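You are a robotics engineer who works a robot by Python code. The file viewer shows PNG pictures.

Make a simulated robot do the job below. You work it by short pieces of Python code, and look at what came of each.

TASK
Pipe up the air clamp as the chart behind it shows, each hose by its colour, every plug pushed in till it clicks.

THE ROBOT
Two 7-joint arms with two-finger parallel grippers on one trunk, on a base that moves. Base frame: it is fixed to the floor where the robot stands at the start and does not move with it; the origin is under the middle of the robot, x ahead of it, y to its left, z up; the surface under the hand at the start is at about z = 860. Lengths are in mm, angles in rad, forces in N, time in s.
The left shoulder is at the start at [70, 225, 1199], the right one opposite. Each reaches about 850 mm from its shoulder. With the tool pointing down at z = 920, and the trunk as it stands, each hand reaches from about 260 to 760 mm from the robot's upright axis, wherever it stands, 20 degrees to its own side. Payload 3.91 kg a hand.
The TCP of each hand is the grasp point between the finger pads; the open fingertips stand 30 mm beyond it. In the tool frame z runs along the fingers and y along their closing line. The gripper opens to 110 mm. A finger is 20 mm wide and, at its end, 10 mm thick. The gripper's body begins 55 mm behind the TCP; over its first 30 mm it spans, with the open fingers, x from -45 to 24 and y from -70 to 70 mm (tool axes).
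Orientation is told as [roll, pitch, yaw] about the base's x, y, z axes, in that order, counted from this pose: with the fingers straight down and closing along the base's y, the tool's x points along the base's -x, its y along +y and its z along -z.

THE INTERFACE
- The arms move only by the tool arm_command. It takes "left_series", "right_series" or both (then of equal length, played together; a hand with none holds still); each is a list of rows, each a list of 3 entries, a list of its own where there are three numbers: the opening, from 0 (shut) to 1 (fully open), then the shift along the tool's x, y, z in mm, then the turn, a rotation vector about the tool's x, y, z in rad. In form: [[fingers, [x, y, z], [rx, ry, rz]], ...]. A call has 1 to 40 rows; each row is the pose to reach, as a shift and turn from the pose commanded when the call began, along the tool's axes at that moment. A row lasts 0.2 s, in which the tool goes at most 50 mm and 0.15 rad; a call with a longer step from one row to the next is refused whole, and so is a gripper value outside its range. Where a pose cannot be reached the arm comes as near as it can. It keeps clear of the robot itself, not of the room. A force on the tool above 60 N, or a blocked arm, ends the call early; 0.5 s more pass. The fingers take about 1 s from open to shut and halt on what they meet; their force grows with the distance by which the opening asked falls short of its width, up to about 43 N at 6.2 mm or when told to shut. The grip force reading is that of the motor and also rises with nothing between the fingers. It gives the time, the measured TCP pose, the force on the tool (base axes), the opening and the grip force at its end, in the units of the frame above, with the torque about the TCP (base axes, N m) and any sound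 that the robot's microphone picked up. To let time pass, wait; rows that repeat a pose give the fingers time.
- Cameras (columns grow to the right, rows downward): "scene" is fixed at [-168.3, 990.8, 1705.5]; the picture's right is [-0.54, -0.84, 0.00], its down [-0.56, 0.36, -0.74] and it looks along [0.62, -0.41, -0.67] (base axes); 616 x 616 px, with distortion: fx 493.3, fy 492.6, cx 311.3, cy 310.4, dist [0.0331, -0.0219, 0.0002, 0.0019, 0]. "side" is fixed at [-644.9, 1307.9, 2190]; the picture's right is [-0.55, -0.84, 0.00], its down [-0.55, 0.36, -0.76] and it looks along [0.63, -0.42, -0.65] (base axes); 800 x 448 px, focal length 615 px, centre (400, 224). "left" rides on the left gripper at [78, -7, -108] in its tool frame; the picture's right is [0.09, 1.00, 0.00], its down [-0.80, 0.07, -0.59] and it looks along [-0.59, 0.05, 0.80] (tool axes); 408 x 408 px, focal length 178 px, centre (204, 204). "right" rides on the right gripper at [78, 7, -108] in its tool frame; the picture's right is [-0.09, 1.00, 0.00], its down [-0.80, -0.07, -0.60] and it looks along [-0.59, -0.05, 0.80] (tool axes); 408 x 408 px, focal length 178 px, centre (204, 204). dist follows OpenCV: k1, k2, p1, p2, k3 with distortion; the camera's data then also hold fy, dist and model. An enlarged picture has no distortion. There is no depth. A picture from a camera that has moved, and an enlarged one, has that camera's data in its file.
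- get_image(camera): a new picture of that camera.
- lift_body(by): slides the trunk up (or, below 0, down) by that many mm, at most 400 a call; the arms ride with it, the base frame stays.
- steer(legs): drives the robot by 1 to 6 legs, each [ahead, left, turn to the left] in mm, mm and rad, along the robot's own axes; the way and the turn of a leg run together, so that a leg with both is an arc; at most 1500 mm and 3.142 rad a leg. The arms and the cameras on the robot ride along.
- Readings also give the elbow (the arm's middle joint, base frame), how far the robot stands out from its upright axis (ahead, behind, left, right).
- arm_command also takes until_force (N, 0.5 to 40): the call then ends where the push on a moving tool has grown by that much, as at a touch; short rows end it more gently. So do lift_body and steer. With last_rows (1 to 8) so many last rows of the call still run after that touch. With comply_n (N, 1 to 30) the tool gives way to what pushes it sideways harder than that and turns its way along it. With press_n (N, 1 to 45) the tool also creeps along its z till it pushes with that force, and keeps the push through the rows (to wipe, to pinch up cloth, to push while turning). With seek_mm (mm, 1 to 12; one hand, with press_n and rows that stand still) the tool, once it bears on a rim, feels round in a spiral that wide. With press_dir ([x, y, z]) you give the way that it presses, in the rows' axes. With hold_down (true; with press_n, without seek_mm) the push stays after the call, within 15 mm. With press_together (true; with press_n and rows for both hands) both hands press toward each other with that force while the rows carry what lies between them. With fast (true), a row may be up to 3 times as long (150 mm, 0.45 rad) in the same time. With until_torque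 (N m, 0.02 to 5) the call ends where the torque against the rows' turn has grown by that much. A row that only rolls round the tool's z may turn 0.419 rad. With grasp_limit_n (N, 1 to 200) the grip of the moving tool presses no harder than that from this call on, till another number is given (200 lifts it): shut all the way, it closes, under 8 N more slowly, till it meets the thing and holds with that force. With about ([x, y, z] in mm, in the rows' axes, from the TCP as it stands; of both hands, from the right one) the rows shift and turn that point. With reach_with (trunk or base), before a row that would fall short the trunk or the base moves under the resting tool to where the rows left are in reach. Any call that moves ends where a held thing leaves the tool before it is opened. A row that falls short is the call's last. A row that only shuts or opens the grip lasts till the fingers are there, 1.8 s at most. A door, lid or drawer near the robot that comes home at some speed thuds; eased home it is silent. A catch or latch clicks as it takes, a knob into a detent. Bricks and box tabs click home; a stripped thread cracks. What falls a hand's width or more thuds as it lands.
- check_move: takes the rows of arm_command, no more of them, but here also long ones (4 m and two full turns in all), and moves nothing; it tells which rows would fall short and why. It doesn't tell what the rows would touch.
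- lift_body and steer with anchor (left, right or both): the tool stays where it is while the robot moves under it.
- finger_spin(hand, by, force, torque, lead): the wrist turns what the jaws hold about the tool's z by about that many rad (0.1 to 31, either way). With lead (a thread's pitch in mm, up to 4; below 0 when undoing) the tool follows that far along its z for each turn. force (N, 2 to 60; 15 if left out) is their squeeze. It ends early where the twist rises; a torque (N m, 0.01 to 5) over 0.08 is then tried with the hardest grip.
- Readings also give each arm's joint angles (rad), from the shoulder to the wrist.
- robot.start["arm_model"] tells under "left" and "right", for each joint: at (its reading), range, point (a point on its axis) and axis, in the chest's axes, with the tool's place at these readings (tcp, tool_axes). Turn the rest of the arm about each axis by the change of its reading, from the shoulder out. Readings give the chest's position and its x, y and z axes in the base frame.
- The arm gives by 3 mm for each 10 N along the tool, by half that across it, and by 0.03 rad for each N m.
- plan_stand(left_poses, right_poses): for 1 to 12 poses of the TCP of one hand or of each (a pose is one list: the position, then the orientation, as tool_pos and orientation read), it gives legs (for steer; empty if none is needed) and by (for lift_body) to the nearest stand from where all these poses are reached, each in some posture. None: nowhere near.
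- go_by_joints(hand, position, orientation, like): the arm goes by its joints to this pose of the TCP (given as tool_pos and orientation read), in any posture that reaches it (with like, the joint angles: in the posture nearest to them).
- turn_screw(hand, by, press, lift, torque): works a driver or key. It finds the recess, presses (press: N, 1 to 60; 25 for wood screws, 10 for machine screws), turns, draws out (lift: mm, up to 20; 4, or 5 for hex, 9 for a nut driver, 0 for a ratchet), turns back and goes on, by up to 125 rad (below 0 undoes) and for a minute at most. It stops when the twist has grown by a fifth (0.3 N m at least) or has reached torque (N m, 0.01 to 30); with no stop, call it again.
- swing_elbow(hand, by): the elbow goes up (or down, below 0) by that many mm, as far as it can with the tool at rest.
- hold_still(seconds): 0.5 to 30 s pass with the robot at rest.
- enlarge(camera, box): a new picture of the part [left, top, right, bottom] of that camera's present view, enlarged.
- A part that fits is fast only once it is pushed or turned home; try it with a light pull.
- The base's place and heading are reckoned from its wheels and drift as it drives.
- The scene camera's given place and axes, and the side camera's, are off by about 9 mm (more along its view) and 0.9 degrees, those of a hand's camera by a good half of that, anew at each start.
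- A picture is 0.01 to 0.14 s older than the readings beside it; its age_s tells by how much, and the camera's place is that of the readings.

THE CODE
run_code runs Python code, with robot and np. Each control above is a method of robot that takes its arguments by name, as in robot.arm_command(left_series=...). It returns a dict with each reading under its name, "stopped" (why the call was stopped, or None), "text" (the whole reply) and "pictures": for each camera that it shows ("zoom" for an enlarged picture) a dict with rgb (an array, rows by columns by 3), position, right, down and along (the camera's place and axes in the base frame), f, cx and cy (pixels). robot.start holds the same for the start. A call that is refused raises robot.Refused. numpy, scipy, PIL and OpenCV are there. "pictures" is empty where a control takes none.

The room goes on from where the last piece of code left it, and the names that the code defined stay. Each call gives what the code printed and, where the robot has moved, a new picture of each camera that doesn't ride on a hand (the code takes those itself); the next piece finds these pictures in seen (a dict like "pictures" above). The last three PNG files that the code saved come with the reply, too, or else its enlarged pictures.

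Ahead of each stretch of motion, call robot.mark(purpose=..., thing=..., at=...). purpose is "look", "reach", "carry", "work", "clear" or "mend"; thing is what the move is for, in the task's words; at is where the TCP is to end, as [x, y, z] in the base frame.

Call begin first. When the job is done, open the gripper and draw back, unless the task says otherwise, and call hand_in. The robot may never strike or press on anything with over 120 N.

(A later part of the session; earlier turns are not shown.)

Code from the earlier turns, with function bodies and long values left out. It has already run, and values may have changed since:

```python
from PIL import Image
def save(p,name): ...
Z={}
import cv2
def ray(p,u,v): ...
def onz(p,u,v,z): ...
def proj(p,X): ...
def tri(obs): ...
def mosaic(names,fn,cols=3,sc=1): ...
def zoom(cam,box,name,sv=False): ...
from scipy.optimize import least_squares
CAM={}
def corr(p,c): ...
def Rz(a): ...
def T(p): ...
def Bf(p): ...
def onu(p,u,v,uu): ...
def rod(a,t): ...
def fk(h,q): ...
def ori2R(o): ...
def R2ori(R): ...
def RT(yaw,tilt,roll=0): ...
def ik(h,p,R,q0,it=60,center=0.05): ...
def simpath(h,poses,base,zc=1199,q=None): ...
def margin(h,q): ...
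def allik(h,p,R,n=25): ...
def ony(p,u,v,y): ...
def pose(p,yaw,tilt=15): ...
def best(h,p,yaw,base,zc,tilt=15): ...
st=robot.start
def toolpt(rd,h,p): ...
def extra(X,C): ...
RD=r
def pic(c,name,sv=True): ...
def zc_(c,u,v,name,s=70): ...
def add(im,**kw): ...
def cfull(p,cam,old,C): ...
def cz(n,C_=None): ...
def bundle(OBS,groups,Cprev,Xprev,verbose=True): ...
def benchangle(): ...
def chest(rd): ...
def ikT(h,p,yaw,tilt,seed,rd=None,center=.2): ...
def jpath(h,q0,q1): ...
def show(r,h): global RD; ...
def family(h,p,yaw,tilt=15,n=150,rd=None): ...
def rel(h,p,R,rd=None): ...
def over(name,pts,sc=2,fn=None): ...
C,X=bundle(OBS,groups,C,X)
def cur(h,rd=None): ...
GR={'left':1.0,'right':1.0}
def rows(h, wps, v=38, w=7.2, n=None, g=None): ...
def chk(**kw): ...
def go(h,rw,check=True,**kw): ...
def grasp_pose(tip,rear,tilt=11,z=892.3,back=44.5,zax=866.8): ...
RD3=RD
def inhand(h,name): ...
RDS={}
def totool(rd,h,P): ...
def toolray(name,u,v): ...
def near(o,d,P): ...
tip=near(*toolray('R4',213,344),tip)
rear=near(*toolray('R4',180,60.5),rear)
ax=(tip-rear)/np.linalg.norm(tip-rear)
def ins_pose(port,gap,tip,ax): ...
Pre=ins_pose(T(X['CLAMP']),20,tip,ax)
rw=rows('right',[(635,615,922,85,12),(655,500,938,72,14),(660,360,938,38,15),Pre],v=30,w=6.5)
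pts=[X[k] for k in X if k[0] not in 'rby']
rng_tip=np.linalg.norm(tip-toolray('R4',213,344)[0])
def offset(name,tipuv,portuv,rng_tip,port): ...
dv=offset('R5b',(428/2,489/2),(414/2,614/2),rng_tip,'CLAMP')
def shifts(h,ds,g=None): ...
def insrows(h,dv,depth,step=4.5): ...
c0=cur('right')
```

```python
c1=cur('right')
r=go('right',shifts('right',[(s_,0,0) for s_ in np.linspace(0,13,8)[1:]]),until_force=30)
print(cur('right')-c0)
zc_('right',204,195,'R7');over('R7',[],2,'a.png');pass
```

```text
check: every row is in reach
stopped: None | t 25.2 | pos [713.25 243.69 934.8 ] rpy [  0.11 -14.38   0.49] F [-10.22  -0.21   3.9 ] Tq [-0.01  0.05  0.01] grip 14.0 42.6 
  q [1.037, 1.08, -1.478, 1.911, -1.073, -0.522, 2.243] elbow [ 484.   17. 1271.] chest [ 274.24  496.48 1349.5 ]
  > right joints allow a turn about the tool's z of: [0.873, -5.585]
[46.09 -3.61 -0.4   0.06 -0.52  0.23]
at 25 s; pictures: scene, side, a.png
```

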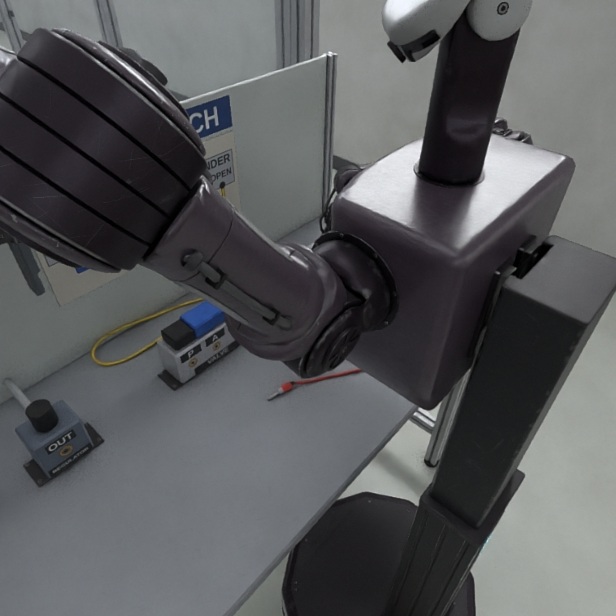

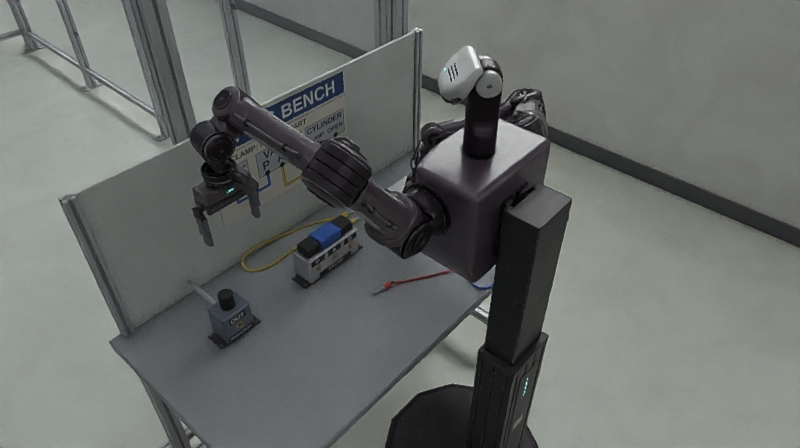

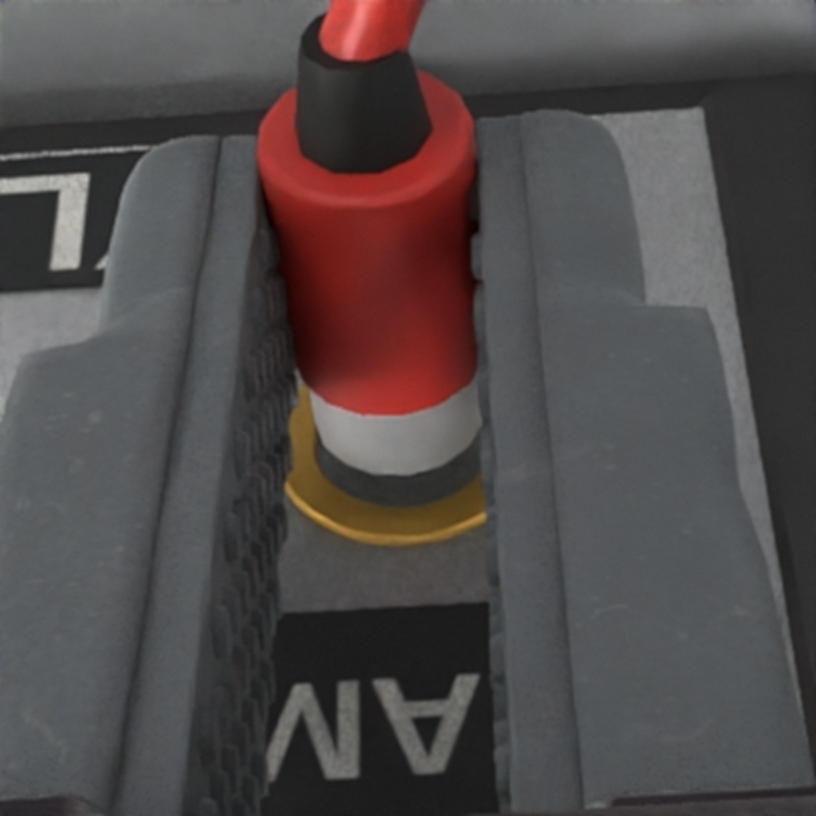

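```python
print(r['text'])
r=go('right',shifts('right',[(s_,0,0) for s_ in np.linspace(0,8,6)[1:]]),until_force=20,check=False)
print(cur('right')-c0)
zc_('right',204,195,'R8');over('R8',[],2,'a.png');pass
```

```text
time: 25.2
left_tool_pos: [352.5, 1072.3, 1353.7]
left_orientation: [-0.003, 0.001, 0.27]
left_contact_force: [-0.1, -0.5, 0.6]
left_ft_torque: [0.01, 0.01, 0.01]
left_grip_width: 110.0
left_gripper_force: 0.2
left_joint angles: [0.147, 2.51, -0.038, 1.808, -1.457, 0.937, 1.77]
left_elbow: [77.8, 952.7, 1593.1]
right_tool_pos: [623.5, 423.5, 934.8]
right_orientation: [0.002, -0.251, 0.276]
right_contact_force: [-9.8, -2.9, 3.9]
right_ft_torque: [-0.02, 0.05, 0.01]
right_grip_width: 14.0
right_gripper_force: 42.6
right_joint angles: [1.037, 1.08, -1.478, 1.911, -1.073, -0.522, 2.243]
right_elbow: [462.3, 143.8, 1270.7]
right joints allow a turn about the tool's z of: [0.873, -5.585]
trunk travel left (down, up): [-845.0, 95.0]
robot x, y, heading: [131.2, 552.1, 0.272]
stands out: [468.0, 265.0, 513.0, 549.0]
chest position: [133.3, 551.3, 1349.5]
chest axes: [[0.9634, 0.2682, -0.0006], [-0.2682, 0.9634, -0.0004], [0.0005, 0.0005, 1.0]]
stopped: None | t 26.6 | pos [717.39 245.56 933.8 ] rpy [  0.11 -14.21   0.55] F [-17.2    1.19   4.1 ] Tq [ 0.05  0.14 -0.04] grip 14.0 43.1 
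  q [1.04, 1.065, -1.473, 1.887, -1.08, -0.511, 2.238] elbow [ 485.   20. 1267.] chest [ 270.64  496.95 1349.8 ]
  > right joints allow a turn about the tool's z of: [0.873, -5.585]
  > heard: snap
[50.23 -1.73 -1.4   0.11 -0.69  0.23]
at 27 s; pictures: scene, side, a.png
```

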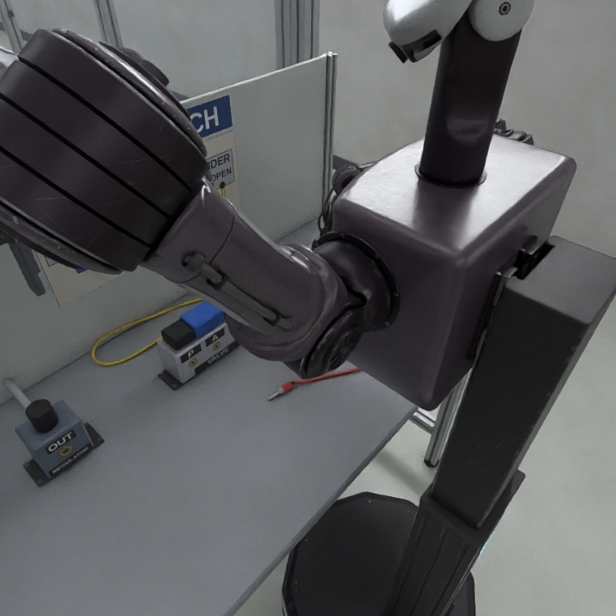

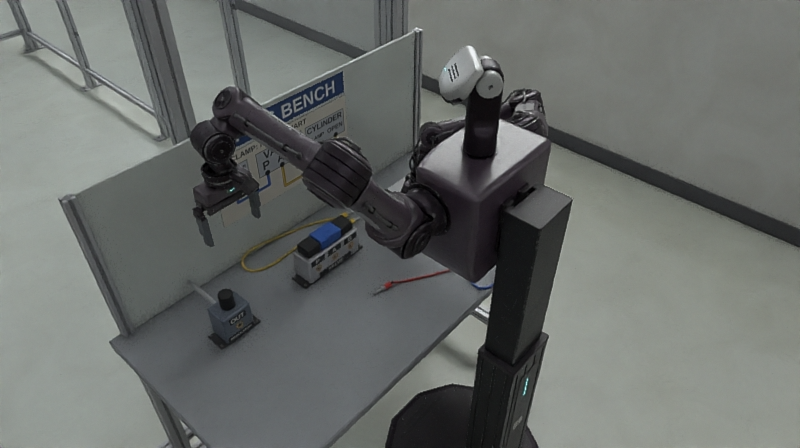

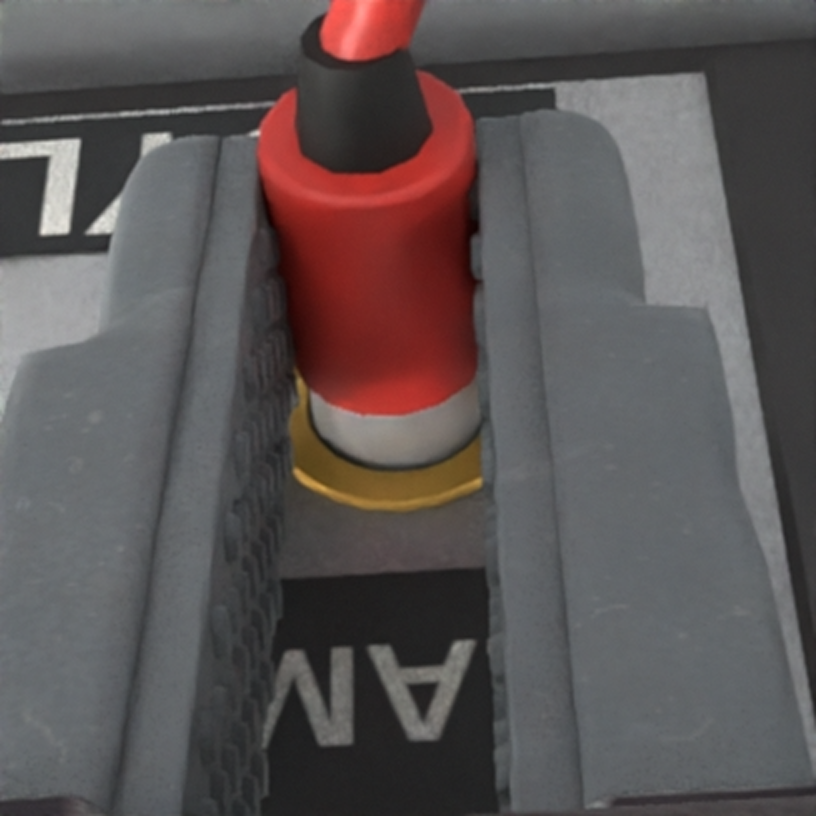

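```python
robot.mark(purpose='work',thing='red hose plug in CLAMP, light pull',at=Bf(cur('right')[:3]).tolist())
r=go('right',shifts('right',[(-5,0,0),(-10,0,0),(-12.5,0,0)]),check=False)
print(cur('right')-c0)
zc_('right',204,195,'R9');over('R9',[],1.5,'a.png')
pic('left','left2');zoom('scene',[245,355,325,435],'Sr2',True);CAM['Sr2']='scene'
```

```text
stopped: None | t 27.4 | pos [717.7  245.58 934.9 ] rpy [  0.06 -15.01   0.26] F [2.61 1.57 0.1 ] Tq [ 0.04 -0.02  0.05] grip 14.0 42.7 
  q [1.03, 1.086, -1.473, 1.92, -1.059, -0.536, 2.243] elbow [ 480.   16. 1273.] chest [ 277.6   497.01 1350.  ]
  > right joints allow a turn about the tool's z of: [0.873, -5.585]
[50.54 -1.72 -0.3  -0.17  0.11  0.17]
at 27 s; pictures: scene, side, a.png, left2.png, Sr2.png
```

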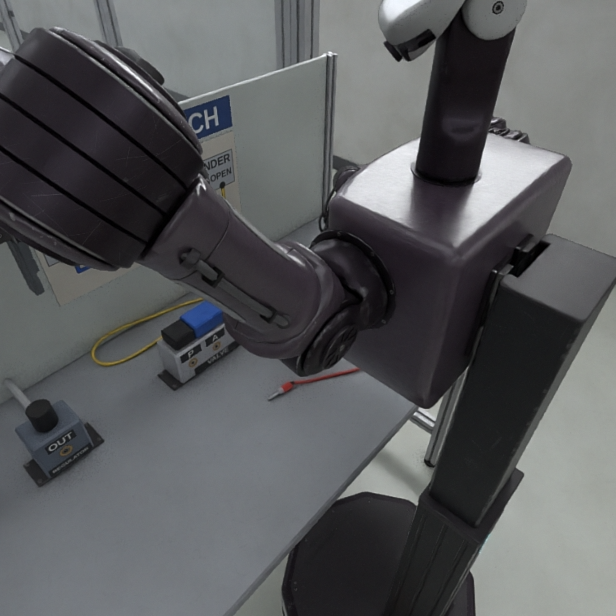

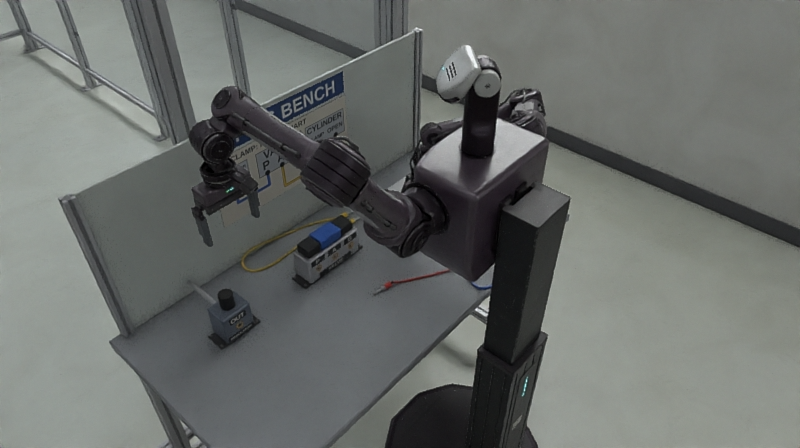

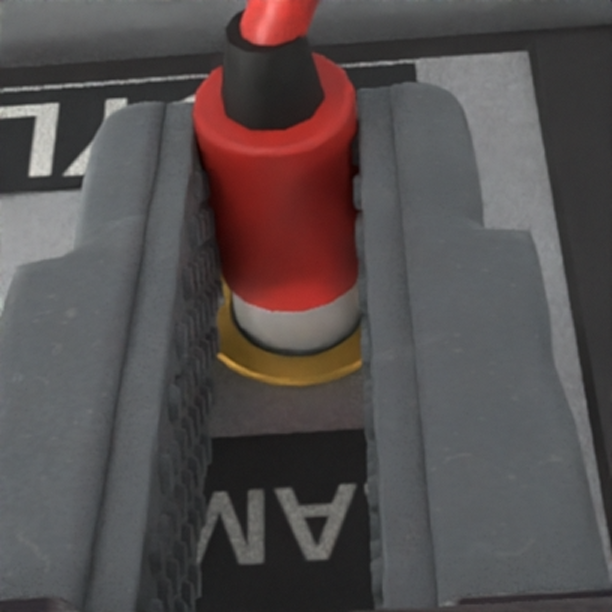

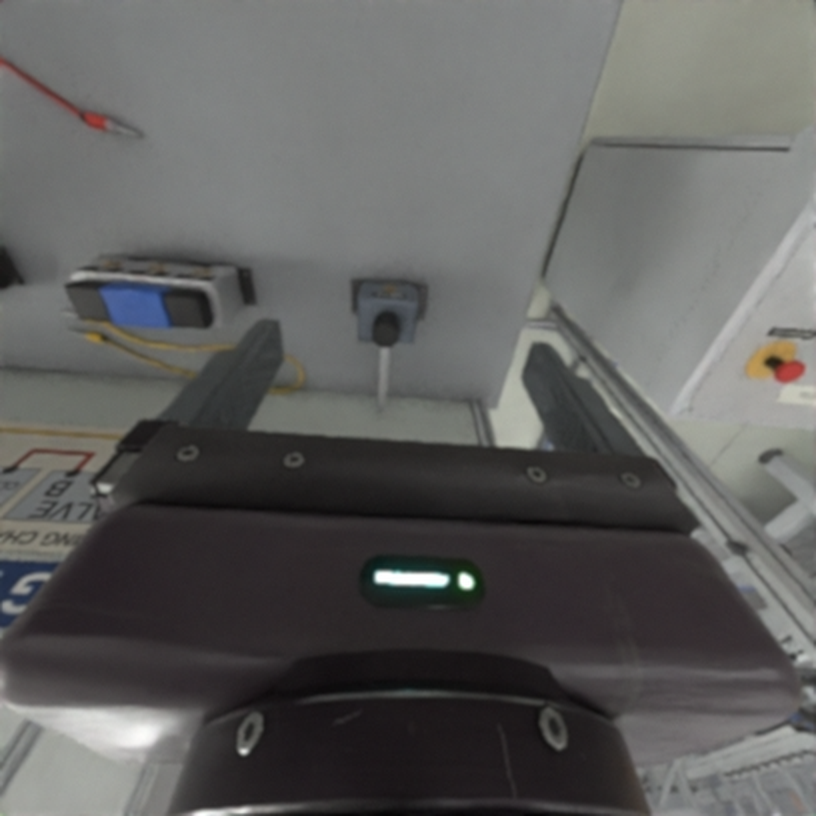

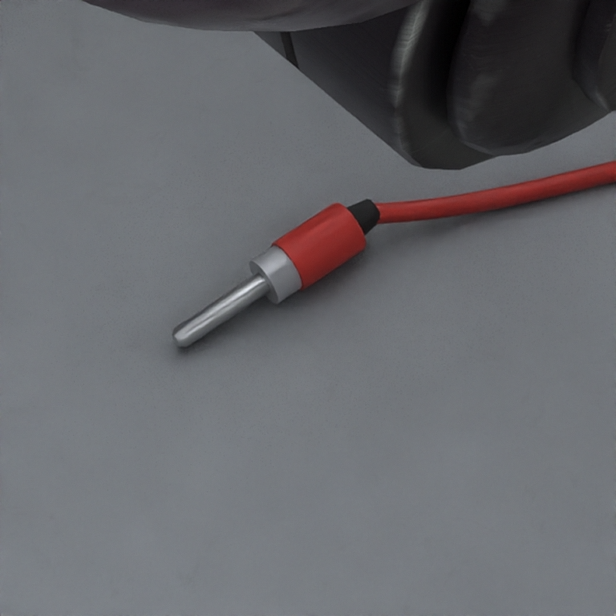

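```python
r=go('right',shifts('right',[(-2,0,0),(-4,0,0)]),check=False)
print(cur('right')-c0)
zc_('right',204,195,'R10');print(cv2.phaseCorrelate(*[np.float32(Z[n]['rgb'][230:390,150:240].mean(2)) for n in ('R8','R10')]))
zc_('left',55,62,'L2r');over('L2r',[],2,'a.png')
print(T(onz(cz('Sr2'),183,337,863.5)),T(onz(cz('Sr2'),372,211,868.2)))
for nm,wp in [('direct',[(705,245,985,-3,14),(730,300,1045,-40,12),(840,410,1045,-97,11),(850,415,893,-97,11)])]:
    rw=rows('right',wp,g=.3);print(len(rw));chk(right=rw)
family('right',(850,415,893),-97,11);print();family('right',(850,420,1000),-97,11);print();family('right',(700,245,985),0,15);print();family('left',(570,550,960),85,11)
```

```text
stopped: None | t 28.0 | pos [717.51 245.63 934.6 ] rpy [  0.23 -15.36   0.03] F [11.21  0.04 -5.  ] Tq [ 0.02 -0.1   0.03] grip 14.0 42.7 
  q [1.025, 1.094, -1.473, 1.934, -1.049, -0.545, 2.243] elbow [ 476.   14. 1272.] chest [ 280.57  497.65 1349.5 ]
  > right joints allow a turn about the tool's z of: [0.698, -5.411]
[50.35 -1.66 -0.6  -0.4   0.46  0.34]
((-0.17229060476194746, 3.1005503863447785), 0.8198110914230347)
[577.59 576.37 863.5 ] [567.08 512.18 868.2 ]
20
check: right hand would fall short: row 5, 6, 7, 8, 9, 10, 11, 12, 13, 14, 15, 16, 17, 18, 19, 20 (row 5: joint 5, 7 at its end (1 is at the shoulder); short by 8.0 mm and 0.052 rad; another posture of the arm reaches the last pose; with reach_with the robot looks for a place from which the rows are in reach)
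[ 0.58 -0.09 -0.46  0.98  0.09 -1.64  2.03] m 0.31 dev 169 sink 0 [ 525.  309. 1109.]
[ 0.59 -0.12 -0.51  0.94  0.43 -1.63  1.74] m 0.28 dev 188 sink 0 [ 527.  317. 1112.]
[ 0.6  -0.08 -0.38  0.95 -0.39 -1.64  2.44] m 0.32 dev 157 sink 0 [ 532.  303. 1114.]
[ 0.62 -0.16 -0.53  0.86  0.72 -1.61  1.49] m 0.24 dev 213 sink 0 [ 533.  331. 1120.]
[ 0.69 -0.08 -0.34  0.83 -0.82 -1.59  2.82] m 0.18 dev 155 sink 0 [ 552.  301. 1130.]
[ 0.72 -0.3  -0.4   0.65  1.13 -1.46  1.06] m 0.11 dev 287 sink 0 [ 548.  367. 1146.]
[ 0.81 -0.4  -0.13  0.5   1.29 -1.21  0.84] m 0.00 dev 373 sink 0 [ 560.  391. 1173.]
[ 0.89 -0.05 -0.54  0.57 -1.22 -1.35 -3.  ] m 0.00 dev 146 sink 0 [ 591.  298. 1174.]
[ 1.17 -0.09 -1.35  0.37 -1.37 -0.54 -2.6 ] m 0.09 dev 68 sink 1 [ 622.  319. 1236.]
[ 1.22 -0.11 -1.61  0.39 -1.36 -0.29 -2.5 ] m 0.10 dev 54 sink 21 [ 625.  325. 1246.]
[ 1.32 -0.13 -2.05  0.52 -1.27  0.12 -2.28] m 0.19 dev 73 sink 52 [ 631.  328. 1267.]
[ 1.5  -0.19 -2.57  0.77 -0.94  0.53 -1.87] m 0.00 dev 120 sink 73 [ 638.  338. 1310.]

[ 0.61 -0.11 -0.35  1.22 -0.18 -1.93  2.22] m 0.08 dev 120 sink 0 [ 532.  313. 1115.]
[ 0.62 -0.07 -0.47  1.23  0.14 -1.92  1.99] m 0.08 dev 126 sink 0 [ 536.  303. 1117.]
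[ 0.62 -0.17 -0.21  1.18 -0.56 -1.95  2.5 ] m 0.06 dev 122 sink 0 [ 534.  327. 1120.]
[ 0.68 -0.04 -0.64  1.17  0.59 -1.95  1.65] m 0.06 dev 143 sink 0 [ 549.  295. 1127.]
[ 0.67 -0.24 -0.05  1.08 -0.94 -1.99  2.79] m 0.01 dev 136 sink 0 [ 543.  343. 1132.]
[ 0.77 -0.03 -0.8   1.06  1.   -2.01  1.33] m 0.00 dev 167 sink 0 [ 567.  296. 1144.]
[ 1.53  0.01 -1.88  0.83 -1.47  0.06 -2.18] m 0.00 dev 48 sink 22 [ 648.  287. 1329.]
[ 1.79 -0.11 -2.47  1.05 -1.03  0.57 -1.83] m 0.09 dev 98 sink 37 [ 641.  317. 1398.]

[-0.18  0.07 -0.03  2.14  0.37 -1.71 -0.31] m 0.30 dev 245 sink 0 [ 314.  251. 1051.]
[-0.18 -0.08  0.13  2.15 -0.11 -1.7  -0.04] m 0.31 dev 261 sink 0 [ 313.  291. 1051.]
[-0.14 -0.19  0.27  2.14 -0.5  -1.71  0.18] m 0.21 dev 272 sink 0 [ 326.  323. 1054.]
[-0.02  0.39 -0.37  2.06  1.26 -1.83 -0.77] m 0.18 dev 208 sink 0 [ 362.  163. 1069.]
[ 0.03 -0.39  0.54  2.08 -1.14 -1.8   0.51] m 0.01 dev 293 sink 0 [ 372.  377. 1069.]
[ 0.57  1.03 -0.77  2.04 -1.46 -0.64  2.3 ] m 0.01 dev 12 sink 0 [ 452.   21. 1216.]
[ 0.88  1.12 -1.15  2.06 -1.31 -0.55  2.35] m 0.15 dev 3 sink 0 [ 467.    9. 1261.]
[ 1.1   1.15 -1.42  2.07 -1.23 -0.5   2.39] m 0.24 dev 1 sink 0 [ 477.    6. 1287.]
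[ 1.49  1.13 -1.87  2.09 -1.09 -0.42  2.45] m 0.38 dev 5 sink 0 [ 494.    8. 1331.]
[ 1.89  1.   -2.36  2.11 -0.89 -0.33  2.55] m 0.21 dev 24 sink 0 [ 518.   26. 1389.]
[-1.15  2.21  0.64  2.11 -0.81 -0.3   2.59] m 0.00 dev 210 sink 6 [ 528.   37. 1410.]
[-0.93  2.57  0.25  2.14 -0.46 -0.2   2.79] m 0.00 dev 253 sink 6 [ 564.  112. 1485.]

[-0.05  0.26 -0.83  2.11  0.   -2.01  2.32] m 0.00 dev 268 sink 44 [ 345.  785. 1056.]
[ 1.46  0.19 -1.94  1.99 -1.45 -0.24 -1.41] m 0.01 dev 151 sink 0 [ 641.  760. 1308.]
[ 1.74  0.03 -2.19  2.04 -1.12 -0.06 -1.3 ] m 0.34 dev 129 sink 0 [ 644.  716. 1389.]
[ 2.18 -0.4  -2.53  2.1  -0.46  0.15 -1.03] m 0.00 dev 191 sink 0 [ 579.  593. 1492.]
at 28 s; pictures: scene, side, a.png
```

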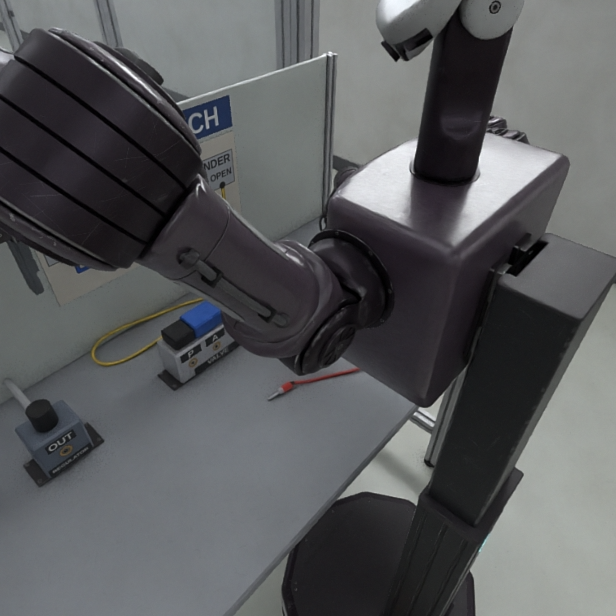

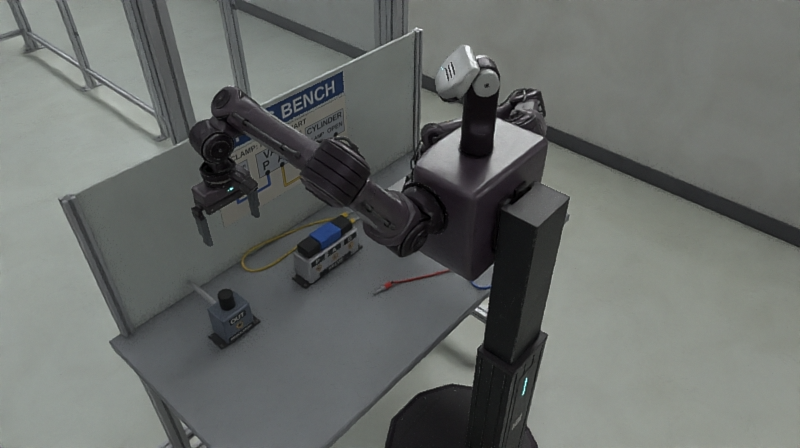

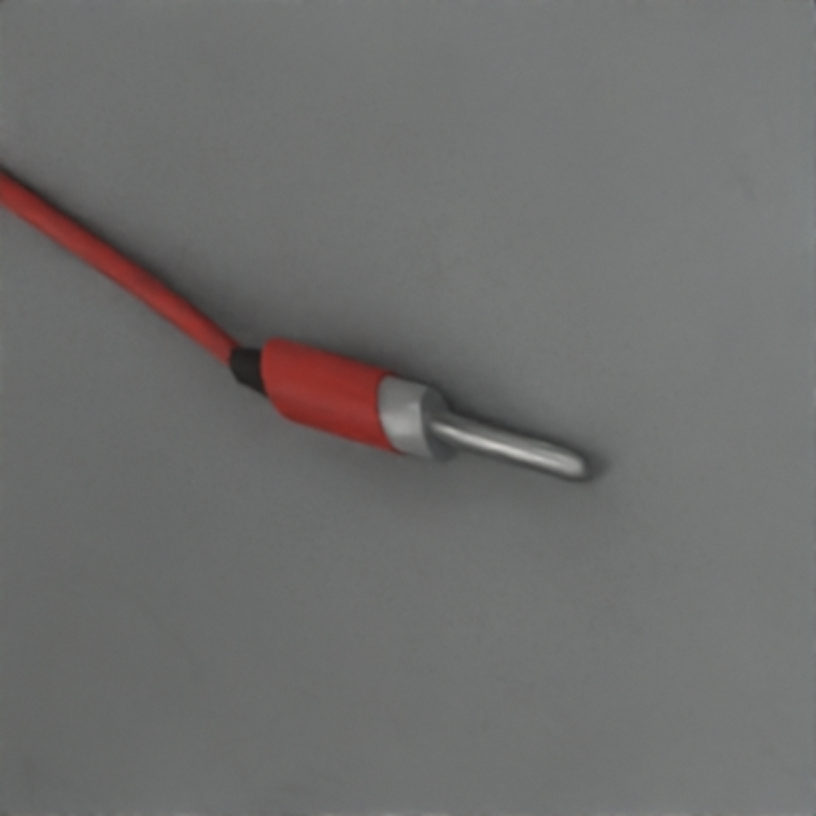

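```python
G=grasp_pose(T(onz(cz('Sr2'),183,337,863.5)),T(onz(cz('Sr2'),372,211,868.2)));print(G)
print(T(tri([(cz('Sr2'),183,337),(cz('L2r'),575/2,467/2)])[0]),T(tri([(cz('Sr2'),372,211),(cz('L2r'),240/2,363/2)])[0]))
def longrows(h,wps,g=.3): return [[g]+rel(h,q[:3],RT(*q[3:])) for q in wps]
PB=ins_pose(T(X['B']),20,tip,ax)
chk(right=longrows('right',[(705,246,975,0,15),(600,450,960,60,12),G+[0,-5,50,0,0],G,G+[5,0,35,0,0],PB,PB+[60,0,0,0,0]]))
family('right',PB[:3],0,15);print();family('right',PB[:3]+[55,0,0],0,15);print();family('right',G[:3],G[3],11)
```

```text
[569.6  527.57 892.3   80.7   11.  ]
[578.88 575.29 861.22] [566.31 512.97 869.54]
check: every row is in reach
[ 0.09  0.02 -0.6   1.78 -0.96 -1.67  1.55] m 0.33 dev 45 sink 5 [ 391.  277. 1052.]
[ 0.09  0.1  -0.71  1.83 -0.54 -1.65  1.25] m 0.36 dev 52 sink 5 [ 389.  253. 1052.]
[ 0.1   0.14 -0.79  1.85 -0.25 -1.64  1.05] m 0.37 dev 59 sink 5 [ 392.  242. 1053.]
[ 0.14  0.18 -0.9   1.85  0.13 -1.64  0.78] m 0.37 dev 72 sink 4 [ 400.  233. 1055.]
[ 0.09 -0.12 -0.46  1.69 -1.44 -1.76  1.88] m 0.03 dev 44 sink 3 [ 393.  317. 1055.]
[ 0.21  0.19 -1.05  1.82  0.63 -1.65  0.43] m 0.36 dev 96 sink 2 [ 420.  232. 1060.]
[ 0.27  0.18 -1.14  1.79  0.94 -1.67  0.21] m 0.33 dev 114 sink 0 [ 436.  236. 1064.]
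[ 0.42  0.15 -1.3   1.69  1.43 -1.76 -0.13] m 0.03 dev 148 sink 0 [ 474.  247. 1077.]
[ 1.08  0.23 -1.58  1.69 -1.46 -0.75  3.  ] m 0.00 dev 19 sink 15 [ 610.  223. 1210.]
[ 1.77 -0.1  -2.32  1.8  -0.85 -0.22 -2.87] m 0.14 dev 20 sink 0 [ 642.  316. 1394.]
[ 1.99 -0.36 -2.55  1.83 -0.53 -0.08 -2.64] m 0.01 dev 50 sink 1 [ 607.  388. 1447.]

[ 0.19  0.06 -0.69  1.7  -0.24 -1.61  0.94] m 0.40 dev 62 sink 0 [ 419.  267. 1057.]
[ 0.2   0.07 -0.79  1.7   0.14 -1.61  0.65] m 0.40 dev 76 sink 0 [ 421.  263. 1058.]
[ 0.2   0.03 -0.62  1.67 -0.57 -1.61  1.19] m 0.40 dev 55 sink 0 [ 422.  275. 1058.]
[ 0.22  0.08 -0.85  1.69  0.41 -1.61  0.45] m 0.40 dev 89 sink 0 [ 426.  264. 1059.]
[ 0.25  0.07 -0.91  1.66  0.66 -1.61  0.25] m 0.39 dev 103 sink 0 [ 433.  268. 1061.]
[ 0.3   0.03 -0.99  1.6   1.06 -1.63 -0.07] m 0.38 dev 131 sink 0 [ 448.  279. 1066.]
[ 0.29 -0.1  -0.47  1.51 -1.44 -1.65  1.91] m 0.03 dev 51 sink 0 [ 450.  310. 1069.]
[ 0.37 -0.02 -1.04  1.5   1.46 -1.65 -0.42] m 0.00 dev 164 sink 0 [ 466.  296. 1074.]
[ 1.    0.22 -1.39  1.5  -1.45 -0.81  2.73] m 0.01 dev 24 sink 14 [ 600.  226. 1191.]
[ 1.32  0.19 -1.8   1.56 -1.24 -0.5   2.92] m 0.08 dev 16 sink 12 [ 636.  235. 1271.]
[ 1.77 -0.08 -2.35  1.64 -0.8  -0.12 -3.  ] m 0.00 dev 21 sink 4 [ 643.  311. 1393.]
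[ 1.93 -0.28 -2.57  1.68 -0.55  0.   -2.8 ] m 0.00 dev 44 sink 7 [ 621.  364. 1433.]

[-0.05  0.01 -1.    1.78  1.46 -1.61 -1.86] m 0.01 dev 168 sink 0 [ 343.  286. 1049.]
[-0.12  0.03 -0.95  1.84  1.15 -1.58 -1.61] m 0.32 dev 149 sink 0 [ 323.  278. 1050.]
[-0.21  0.07 -0.84  1.91  0.61 -1.55 -1.19] m 0.45 dev 116 sink 0 [ 298.  266. 1053.]
[-0.23 -0.06 -0.46  1.86 -1.03 -1.57  0.05] m 0.34 dev 62 sink 0 [ 297.  298. 1054.]
[-0.24  0.07 -0.76  1.93  0.3  -1.55 -0.96] m 0.46 dev 101 sink 0 [ 289.  264. 1054.]
[-0.18 -0.14 -0.38  1.79 -1.44 -1.6   0.39] m 0.02 dev 57 sink 0 [ 313.  321. 1055.]
[-0.26 -0.01 -0.53  1.9  -0.68 -1.56 -0.22] m 0.39 dev 69 sink 0 [ 287.  284. 1055.]
[-0.27  0.03 -0.61  1.93 -0.32 -1.55 -0.49] m 0.43 dev 78 sink 0 [ 282.  273. 1056.]
[ 0.75  0.36 -1.42  1.81 -1.33 -0.77  1.38] m 0.14 dev 24 sink 5 [ 546.  186. 1139.]
[ 1.06  0.33 -1.76  1.84 -1.13 -0.57  1.54] m 0.34 dev 25 sink 0 [ 599.  193. 1202.]
[ 1.3   0.24 -2.02  1.87 -0.94 -0.43  1.69] m 0.52 dev 34 sink 0 [ 631.  219. 1261.]
at 28 s; pictures: scene, side
```

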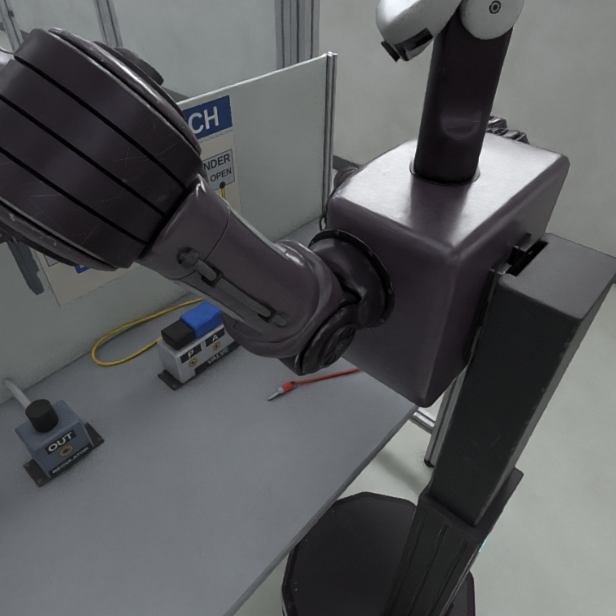

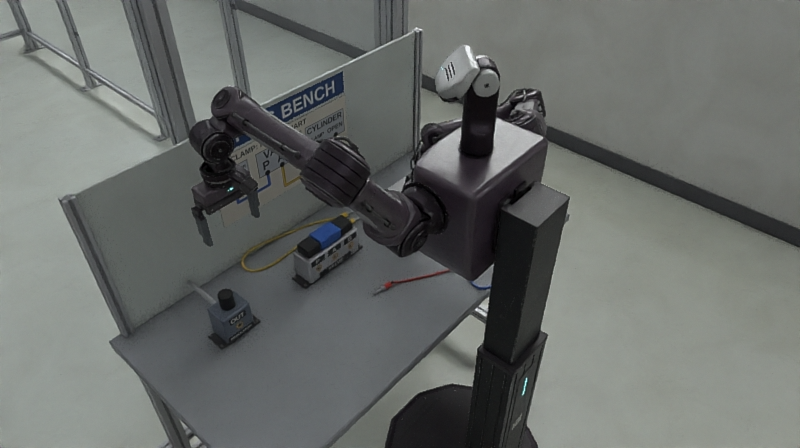

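```python
def release(h,up=42,g=34/110,relax=5):
    c=cur(h)
    rw=shifts(h,[(relax,0,0)]*3+[(relax-4,0,up*.35),(relax-10,0,up*.8),(relax-14,0,up)],g=g)
    return go(h,rw)
c=cur('right')
robot.mark(purpose='clear',thing='red hose plug in CLAMP',at=Bf(c[:3]+[-14,0,42]).tolist())
release('right')
q1=ikT('right',G[:3]+[0,-5,55],G[3],11,[-0.25,0.05,-0.7,2.05,0,-1.72,-0.7],center=0)[0];print(q1)
jpath('right',RD['right_joint angles'],q1)
pic('right','right11')
P_=pose(G[:3]+[0,-5,55],G[3],11)
robot.mark(purpose='reach',thing='other red hose plug',at=P_[:3])
r=robot.go_by_joints(hand='right',position=P_[:3],orientation=P_[3:],like=q1.tolist())
show(r,'right');pic('right','right12')
tp,rr=onz(cz('Sr2'),183,337,863.5),onz(cz('Sr2'),372,211,868.2)
zc_('right',*proj(cz('right12'),(tp+rr)/2),'R12');over('R12',[tp,rr],2,'a.png');pass
```

```text
check: every row is in reach
stopped: None | t 29.6 | pos [701.21 245.54 977.  ] rpy [ -0.11 -15.13   0.61] F [ 1.04 -1.12 -0.3 ] Tq [-0.01 -0.04 -0.04] grip 33.9 0.1 
  q [1.075, 1.141, -1.417, 2.047, -1.196, -0.511, 2.344] elbow [ 474.    8. 1287.] chest [ 276.92  496.78 1350.1 ]
  > right joints allow a turn about the tool's z of: [0.698, -5.411]
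[-0.25  0.04 -0.69  2.06 -0.01 -1.7  -0.72]
[699. 244. 977.] z [ 0.26  0.   -0.97] elbow [ 473.    6. 1284.] wrist [ 649.  243. 1160.]
[707. 323. 962.] z [ 0.36  0.12 -0.93] elbow [ 489.   28. 1244.] wrist [ 638.  301. 1138.]
[703. 398. 958.] z [ 0.43  0.22 -0.88] elbow [ 492.   54. 1200.] wrist [ 621.  356. 1124.]
[694. 459. 963.] z [ 0.48  0.28 -0.83] elbow [ 481.   84. 1157.] wrist [ 602.  405. 1120.]
[682. 501. 971.] z [ 0.51  0.3  -0.81] elbow [ 458.  118. 1117.] wrist [ 584.  444. 1124.]
[667. 524. 975.] z [ 0.5   0.27 -0.82] elbow [ 424.  154. 1084.] wrist [ 572.  473. 1132.]
[646. 532. 972.] z [ 0.42  0.22 -0.88] elbow [ 382.  192. 1062.] wrist [ 566.  489. 1139.]
[615. 529. 961.] z [ 0.26  0.19 -0.95] elbow [ 334.  231. 1052.] wrist [ 564.  493. 1141.]
[570. 523. 947.] z [ 0.03  0.19 -0.98] elbow [ 286.  271. 1055.] wrist [ 564.  487. 1134.]
stopped: None | t 33.6 | pos [569.41 523.65 948.5 ] rpy [  0.   -10.94  80.93] F [ 1.07  0.12 -0.2 ] Tq [-0.01  0.02  0.03] grip 33.9 0.0 
  q [-0.262, 0.035, -0.674, 2.073, -0.054, -1.703, -0.702] elbow [ 281.  275. 1056.] chest [ 274.94  498.67 1350.7 ]
at 34 s; pictures: scene, side, right11.png, right12.png, a.png
```

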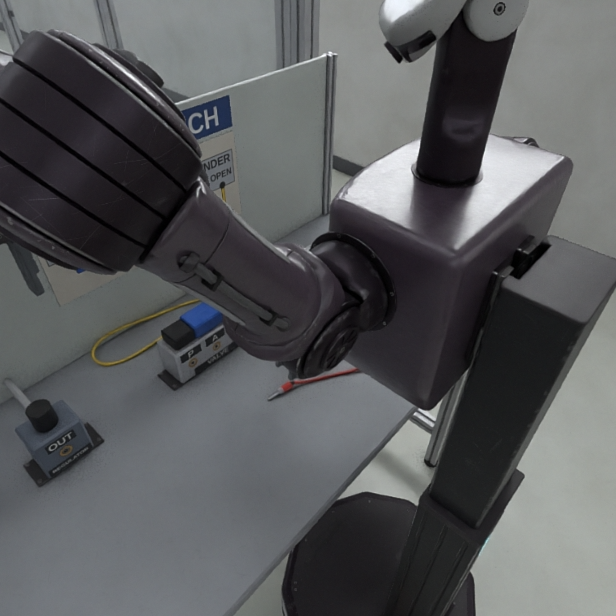

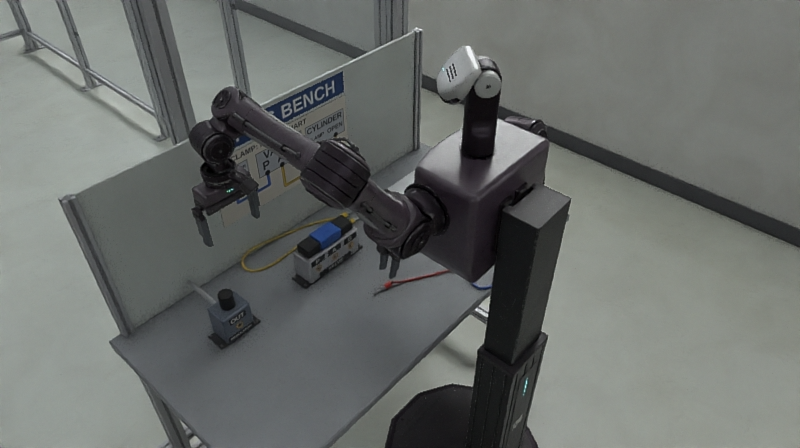

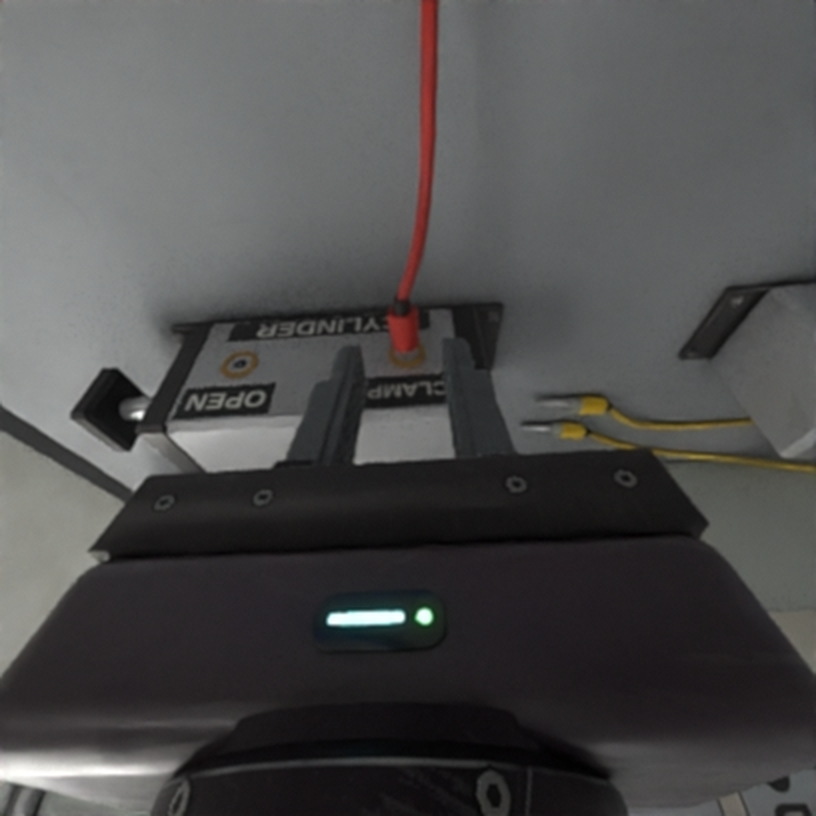

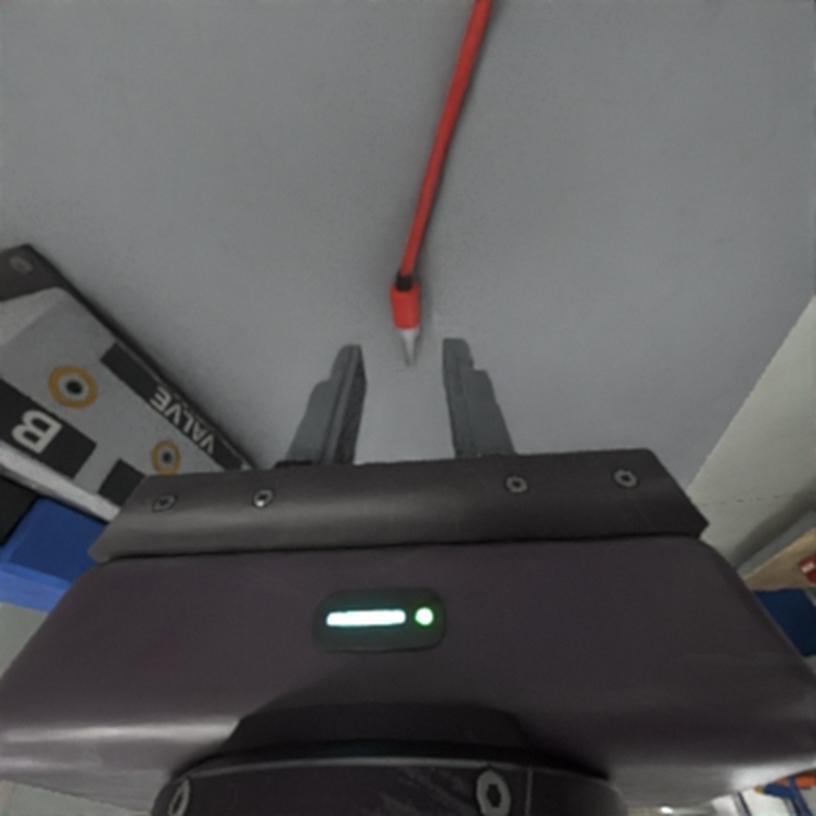

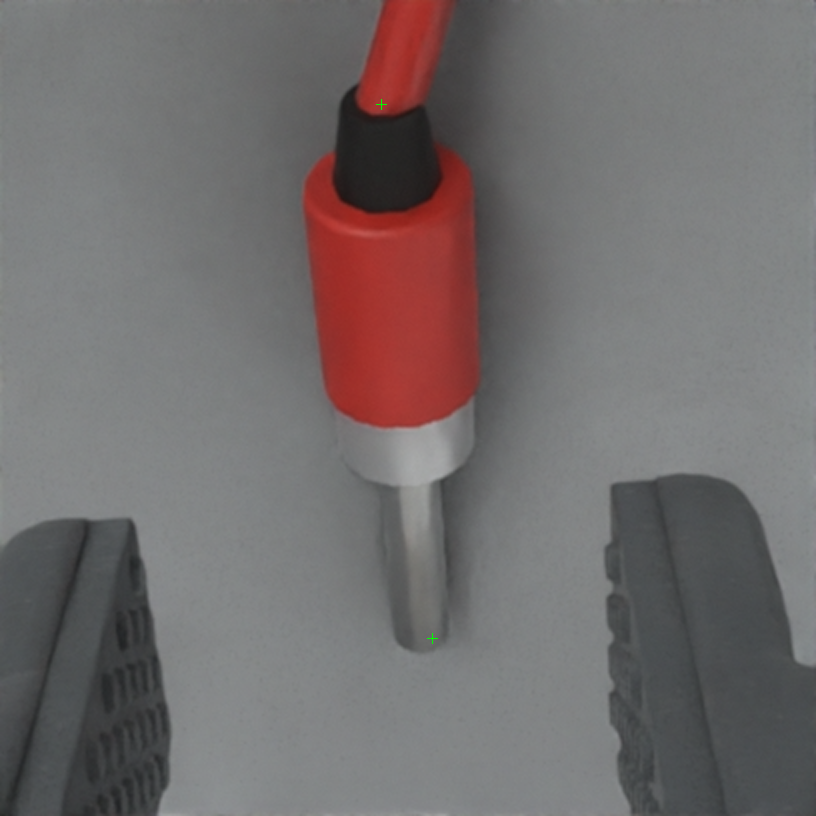

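```python
tp,e1=tri([(cz('Sr2'),183,337),(cz('L2r'),575/2,467/2),(cz('R12'),421/2,626/2)]);rr,e2=tri([(cz('Sr2'),372,211),(cz('L2r'),240/2,363/2),(cz('R12'),386/2,101/2)]);print(T(tp),e1,T(rr),e2)
G=grasp_pose(T(tp),T(rr),z=892.);print(G)
def pick(h,G,name):
    rw=rows(h,[G],v=20)
    go(h,rw+[[0.0]+rw[-1][1:]])
    inhand(h,name)
robot.mark(purpose='reach',thing='other red hose plug',at=Bf(G[:3]).tolist())
pick('right',G,'R13');over('R13',[tp,rr],2,'a.png');pass
```

```text
[578.68 575.66 861.86] [0.2, 0.2, 0.1] [566.62 512.16 868.38] [0.4, 0.3, 0.2]
[569.46 527.13 892.    79.25  11.  ]
check: every row is in reach
stopped: None | t 36.6 | pos [571.14 526.18 892.3 ] rpy [ -0.17 -10.94  79.22] F [0.13 0.48 0.9 ] Tq [ 0.05 -0.01 -0.02] grip 13.9 42.7 
  q [-0.272, 0.054, -0.663, 1.936, -0.051, -1.541, -0.682] elbow [ 279.  269. 1058.] chest [ 274.9   498.89 1350.7 ]
  > right joints allow a turn about the tool's z of: [4.887, -3.316]
at 37 s; pictures: scene, side, a.png
```

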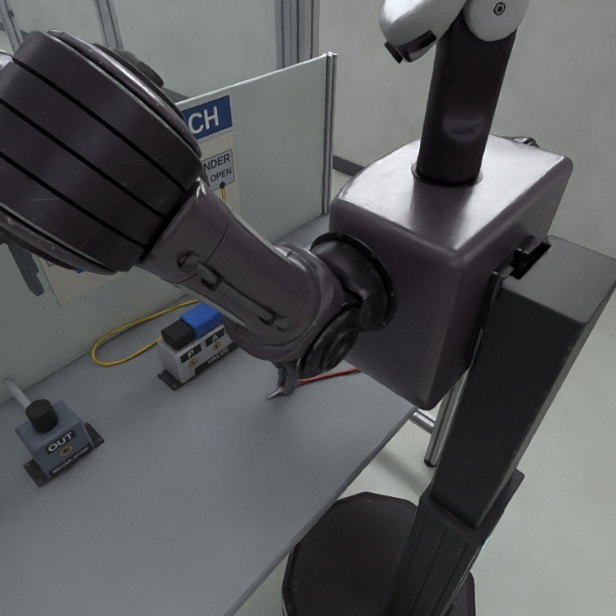

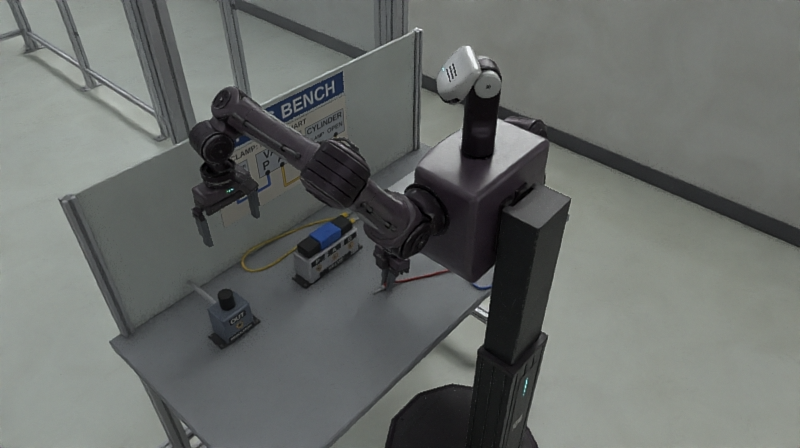

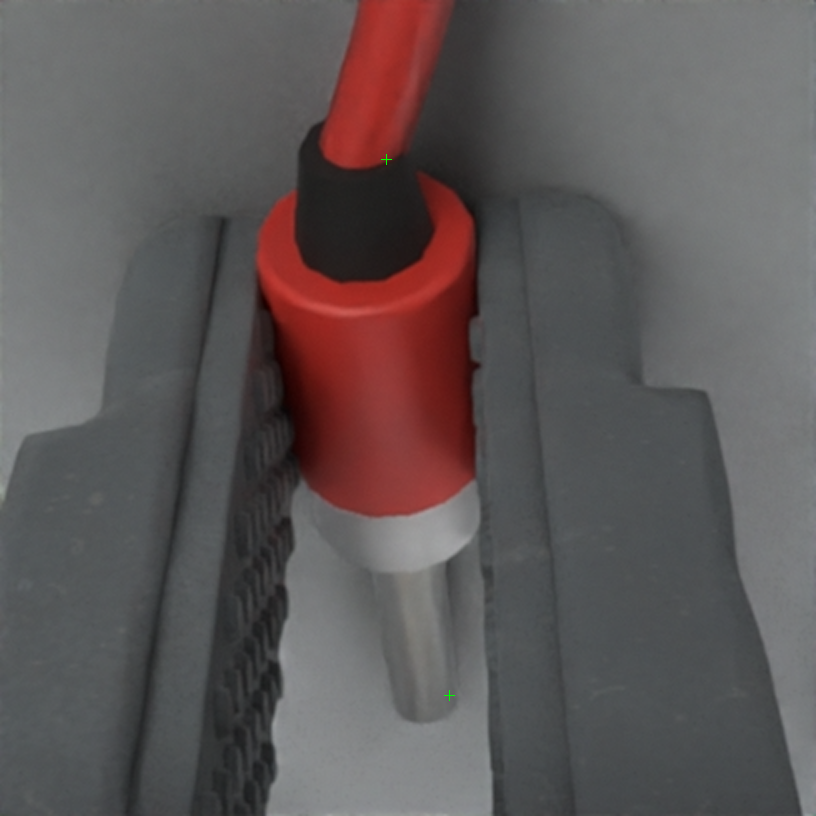

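```python
def held(name,tipuv,rearuv,L=64.5,zs=866.6):
    h=CAM[name];p=cz(name);o,d1=ray(p,*tipuv);_,d2=ray(p,*rearuv)
    f=lambda x:[np.linalg.norm(d1*x[0]-d2*x[1])-L,(o+d1*x[0]*.31+d2*x[1]*.69)[2]-zs]
    x=least_squares(f,[189,143]).x
    t=totool(RDS[name],h,o+d1*x[0]);r_=totool(RDS[name],h,o+d2*x[1]);print('ranges',x,'tip',t,'rear',r_,'world',T(o+d1*x[0]),T(o+d2*x[1]))
    t[1]=r_[1]=0
    a=(t-r_)/np.linalg.norm(t-r_);print('tilt',np.degrees(np.arctan2(a[2],-a[0])))
    return t,a,x[0]
held('R4',(213,344),(180,60.5))
tip,ax,rng_tip=held('R13',(212.5,346.5),(180,73.5))
Pre=ins_pose(T(X['B']),20,tip,ax);print(Pre);c0=cur('right')
robot.mark(purpose='carry',thing='red hose plug to B',at=Bf(Pre[:3]).tolist())
r=go('right',rows('right',[c0[:5]+[6,0,24,-6,1],Pre],v=25,w=7))
zc_('right',204,205,'R14');pic('right','right14');over('R14',[X['B']],2,'a.png');pass
```

```text
ranges [190.1 143.7] tip [-43.47  -1.37  38.04] rear [19.   -0.97 22.  ] world [636.45 675.53 864.05] [630.56 611.4  867.75]
tilt 14.405083505855469
ranges [190.54 142.58] tip [-42.01  -0.14  38.26] rear [20.    0.24 20.53] world [580.47 573.79 862.72] [568.03 510.75 868.35]
tilt 15.952282256413023
[668.41 510.86 933.94  -0.    15.95]
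check: every row is in reach
stopped: None | t 39.7 | pos [667.37 510.7  932.5 ] rpy [  0.11 -15.7   -0.02] F [-0.14  1.39  0.  ] Tq [0.   0.   0.01] grip 13.9 42.9 
  q [0.188, 0.202, -1.025, 1.838, 0.583, -1.627, 0.457] elbow [ 413.  229. 1062.] chest [ 277.3   499.69 1350.1 ]
  > right joints allow a turn about the tool's z of: [3.142, -4.887]
at 40 s; pictures: scene, side, right14.png, a.png
```

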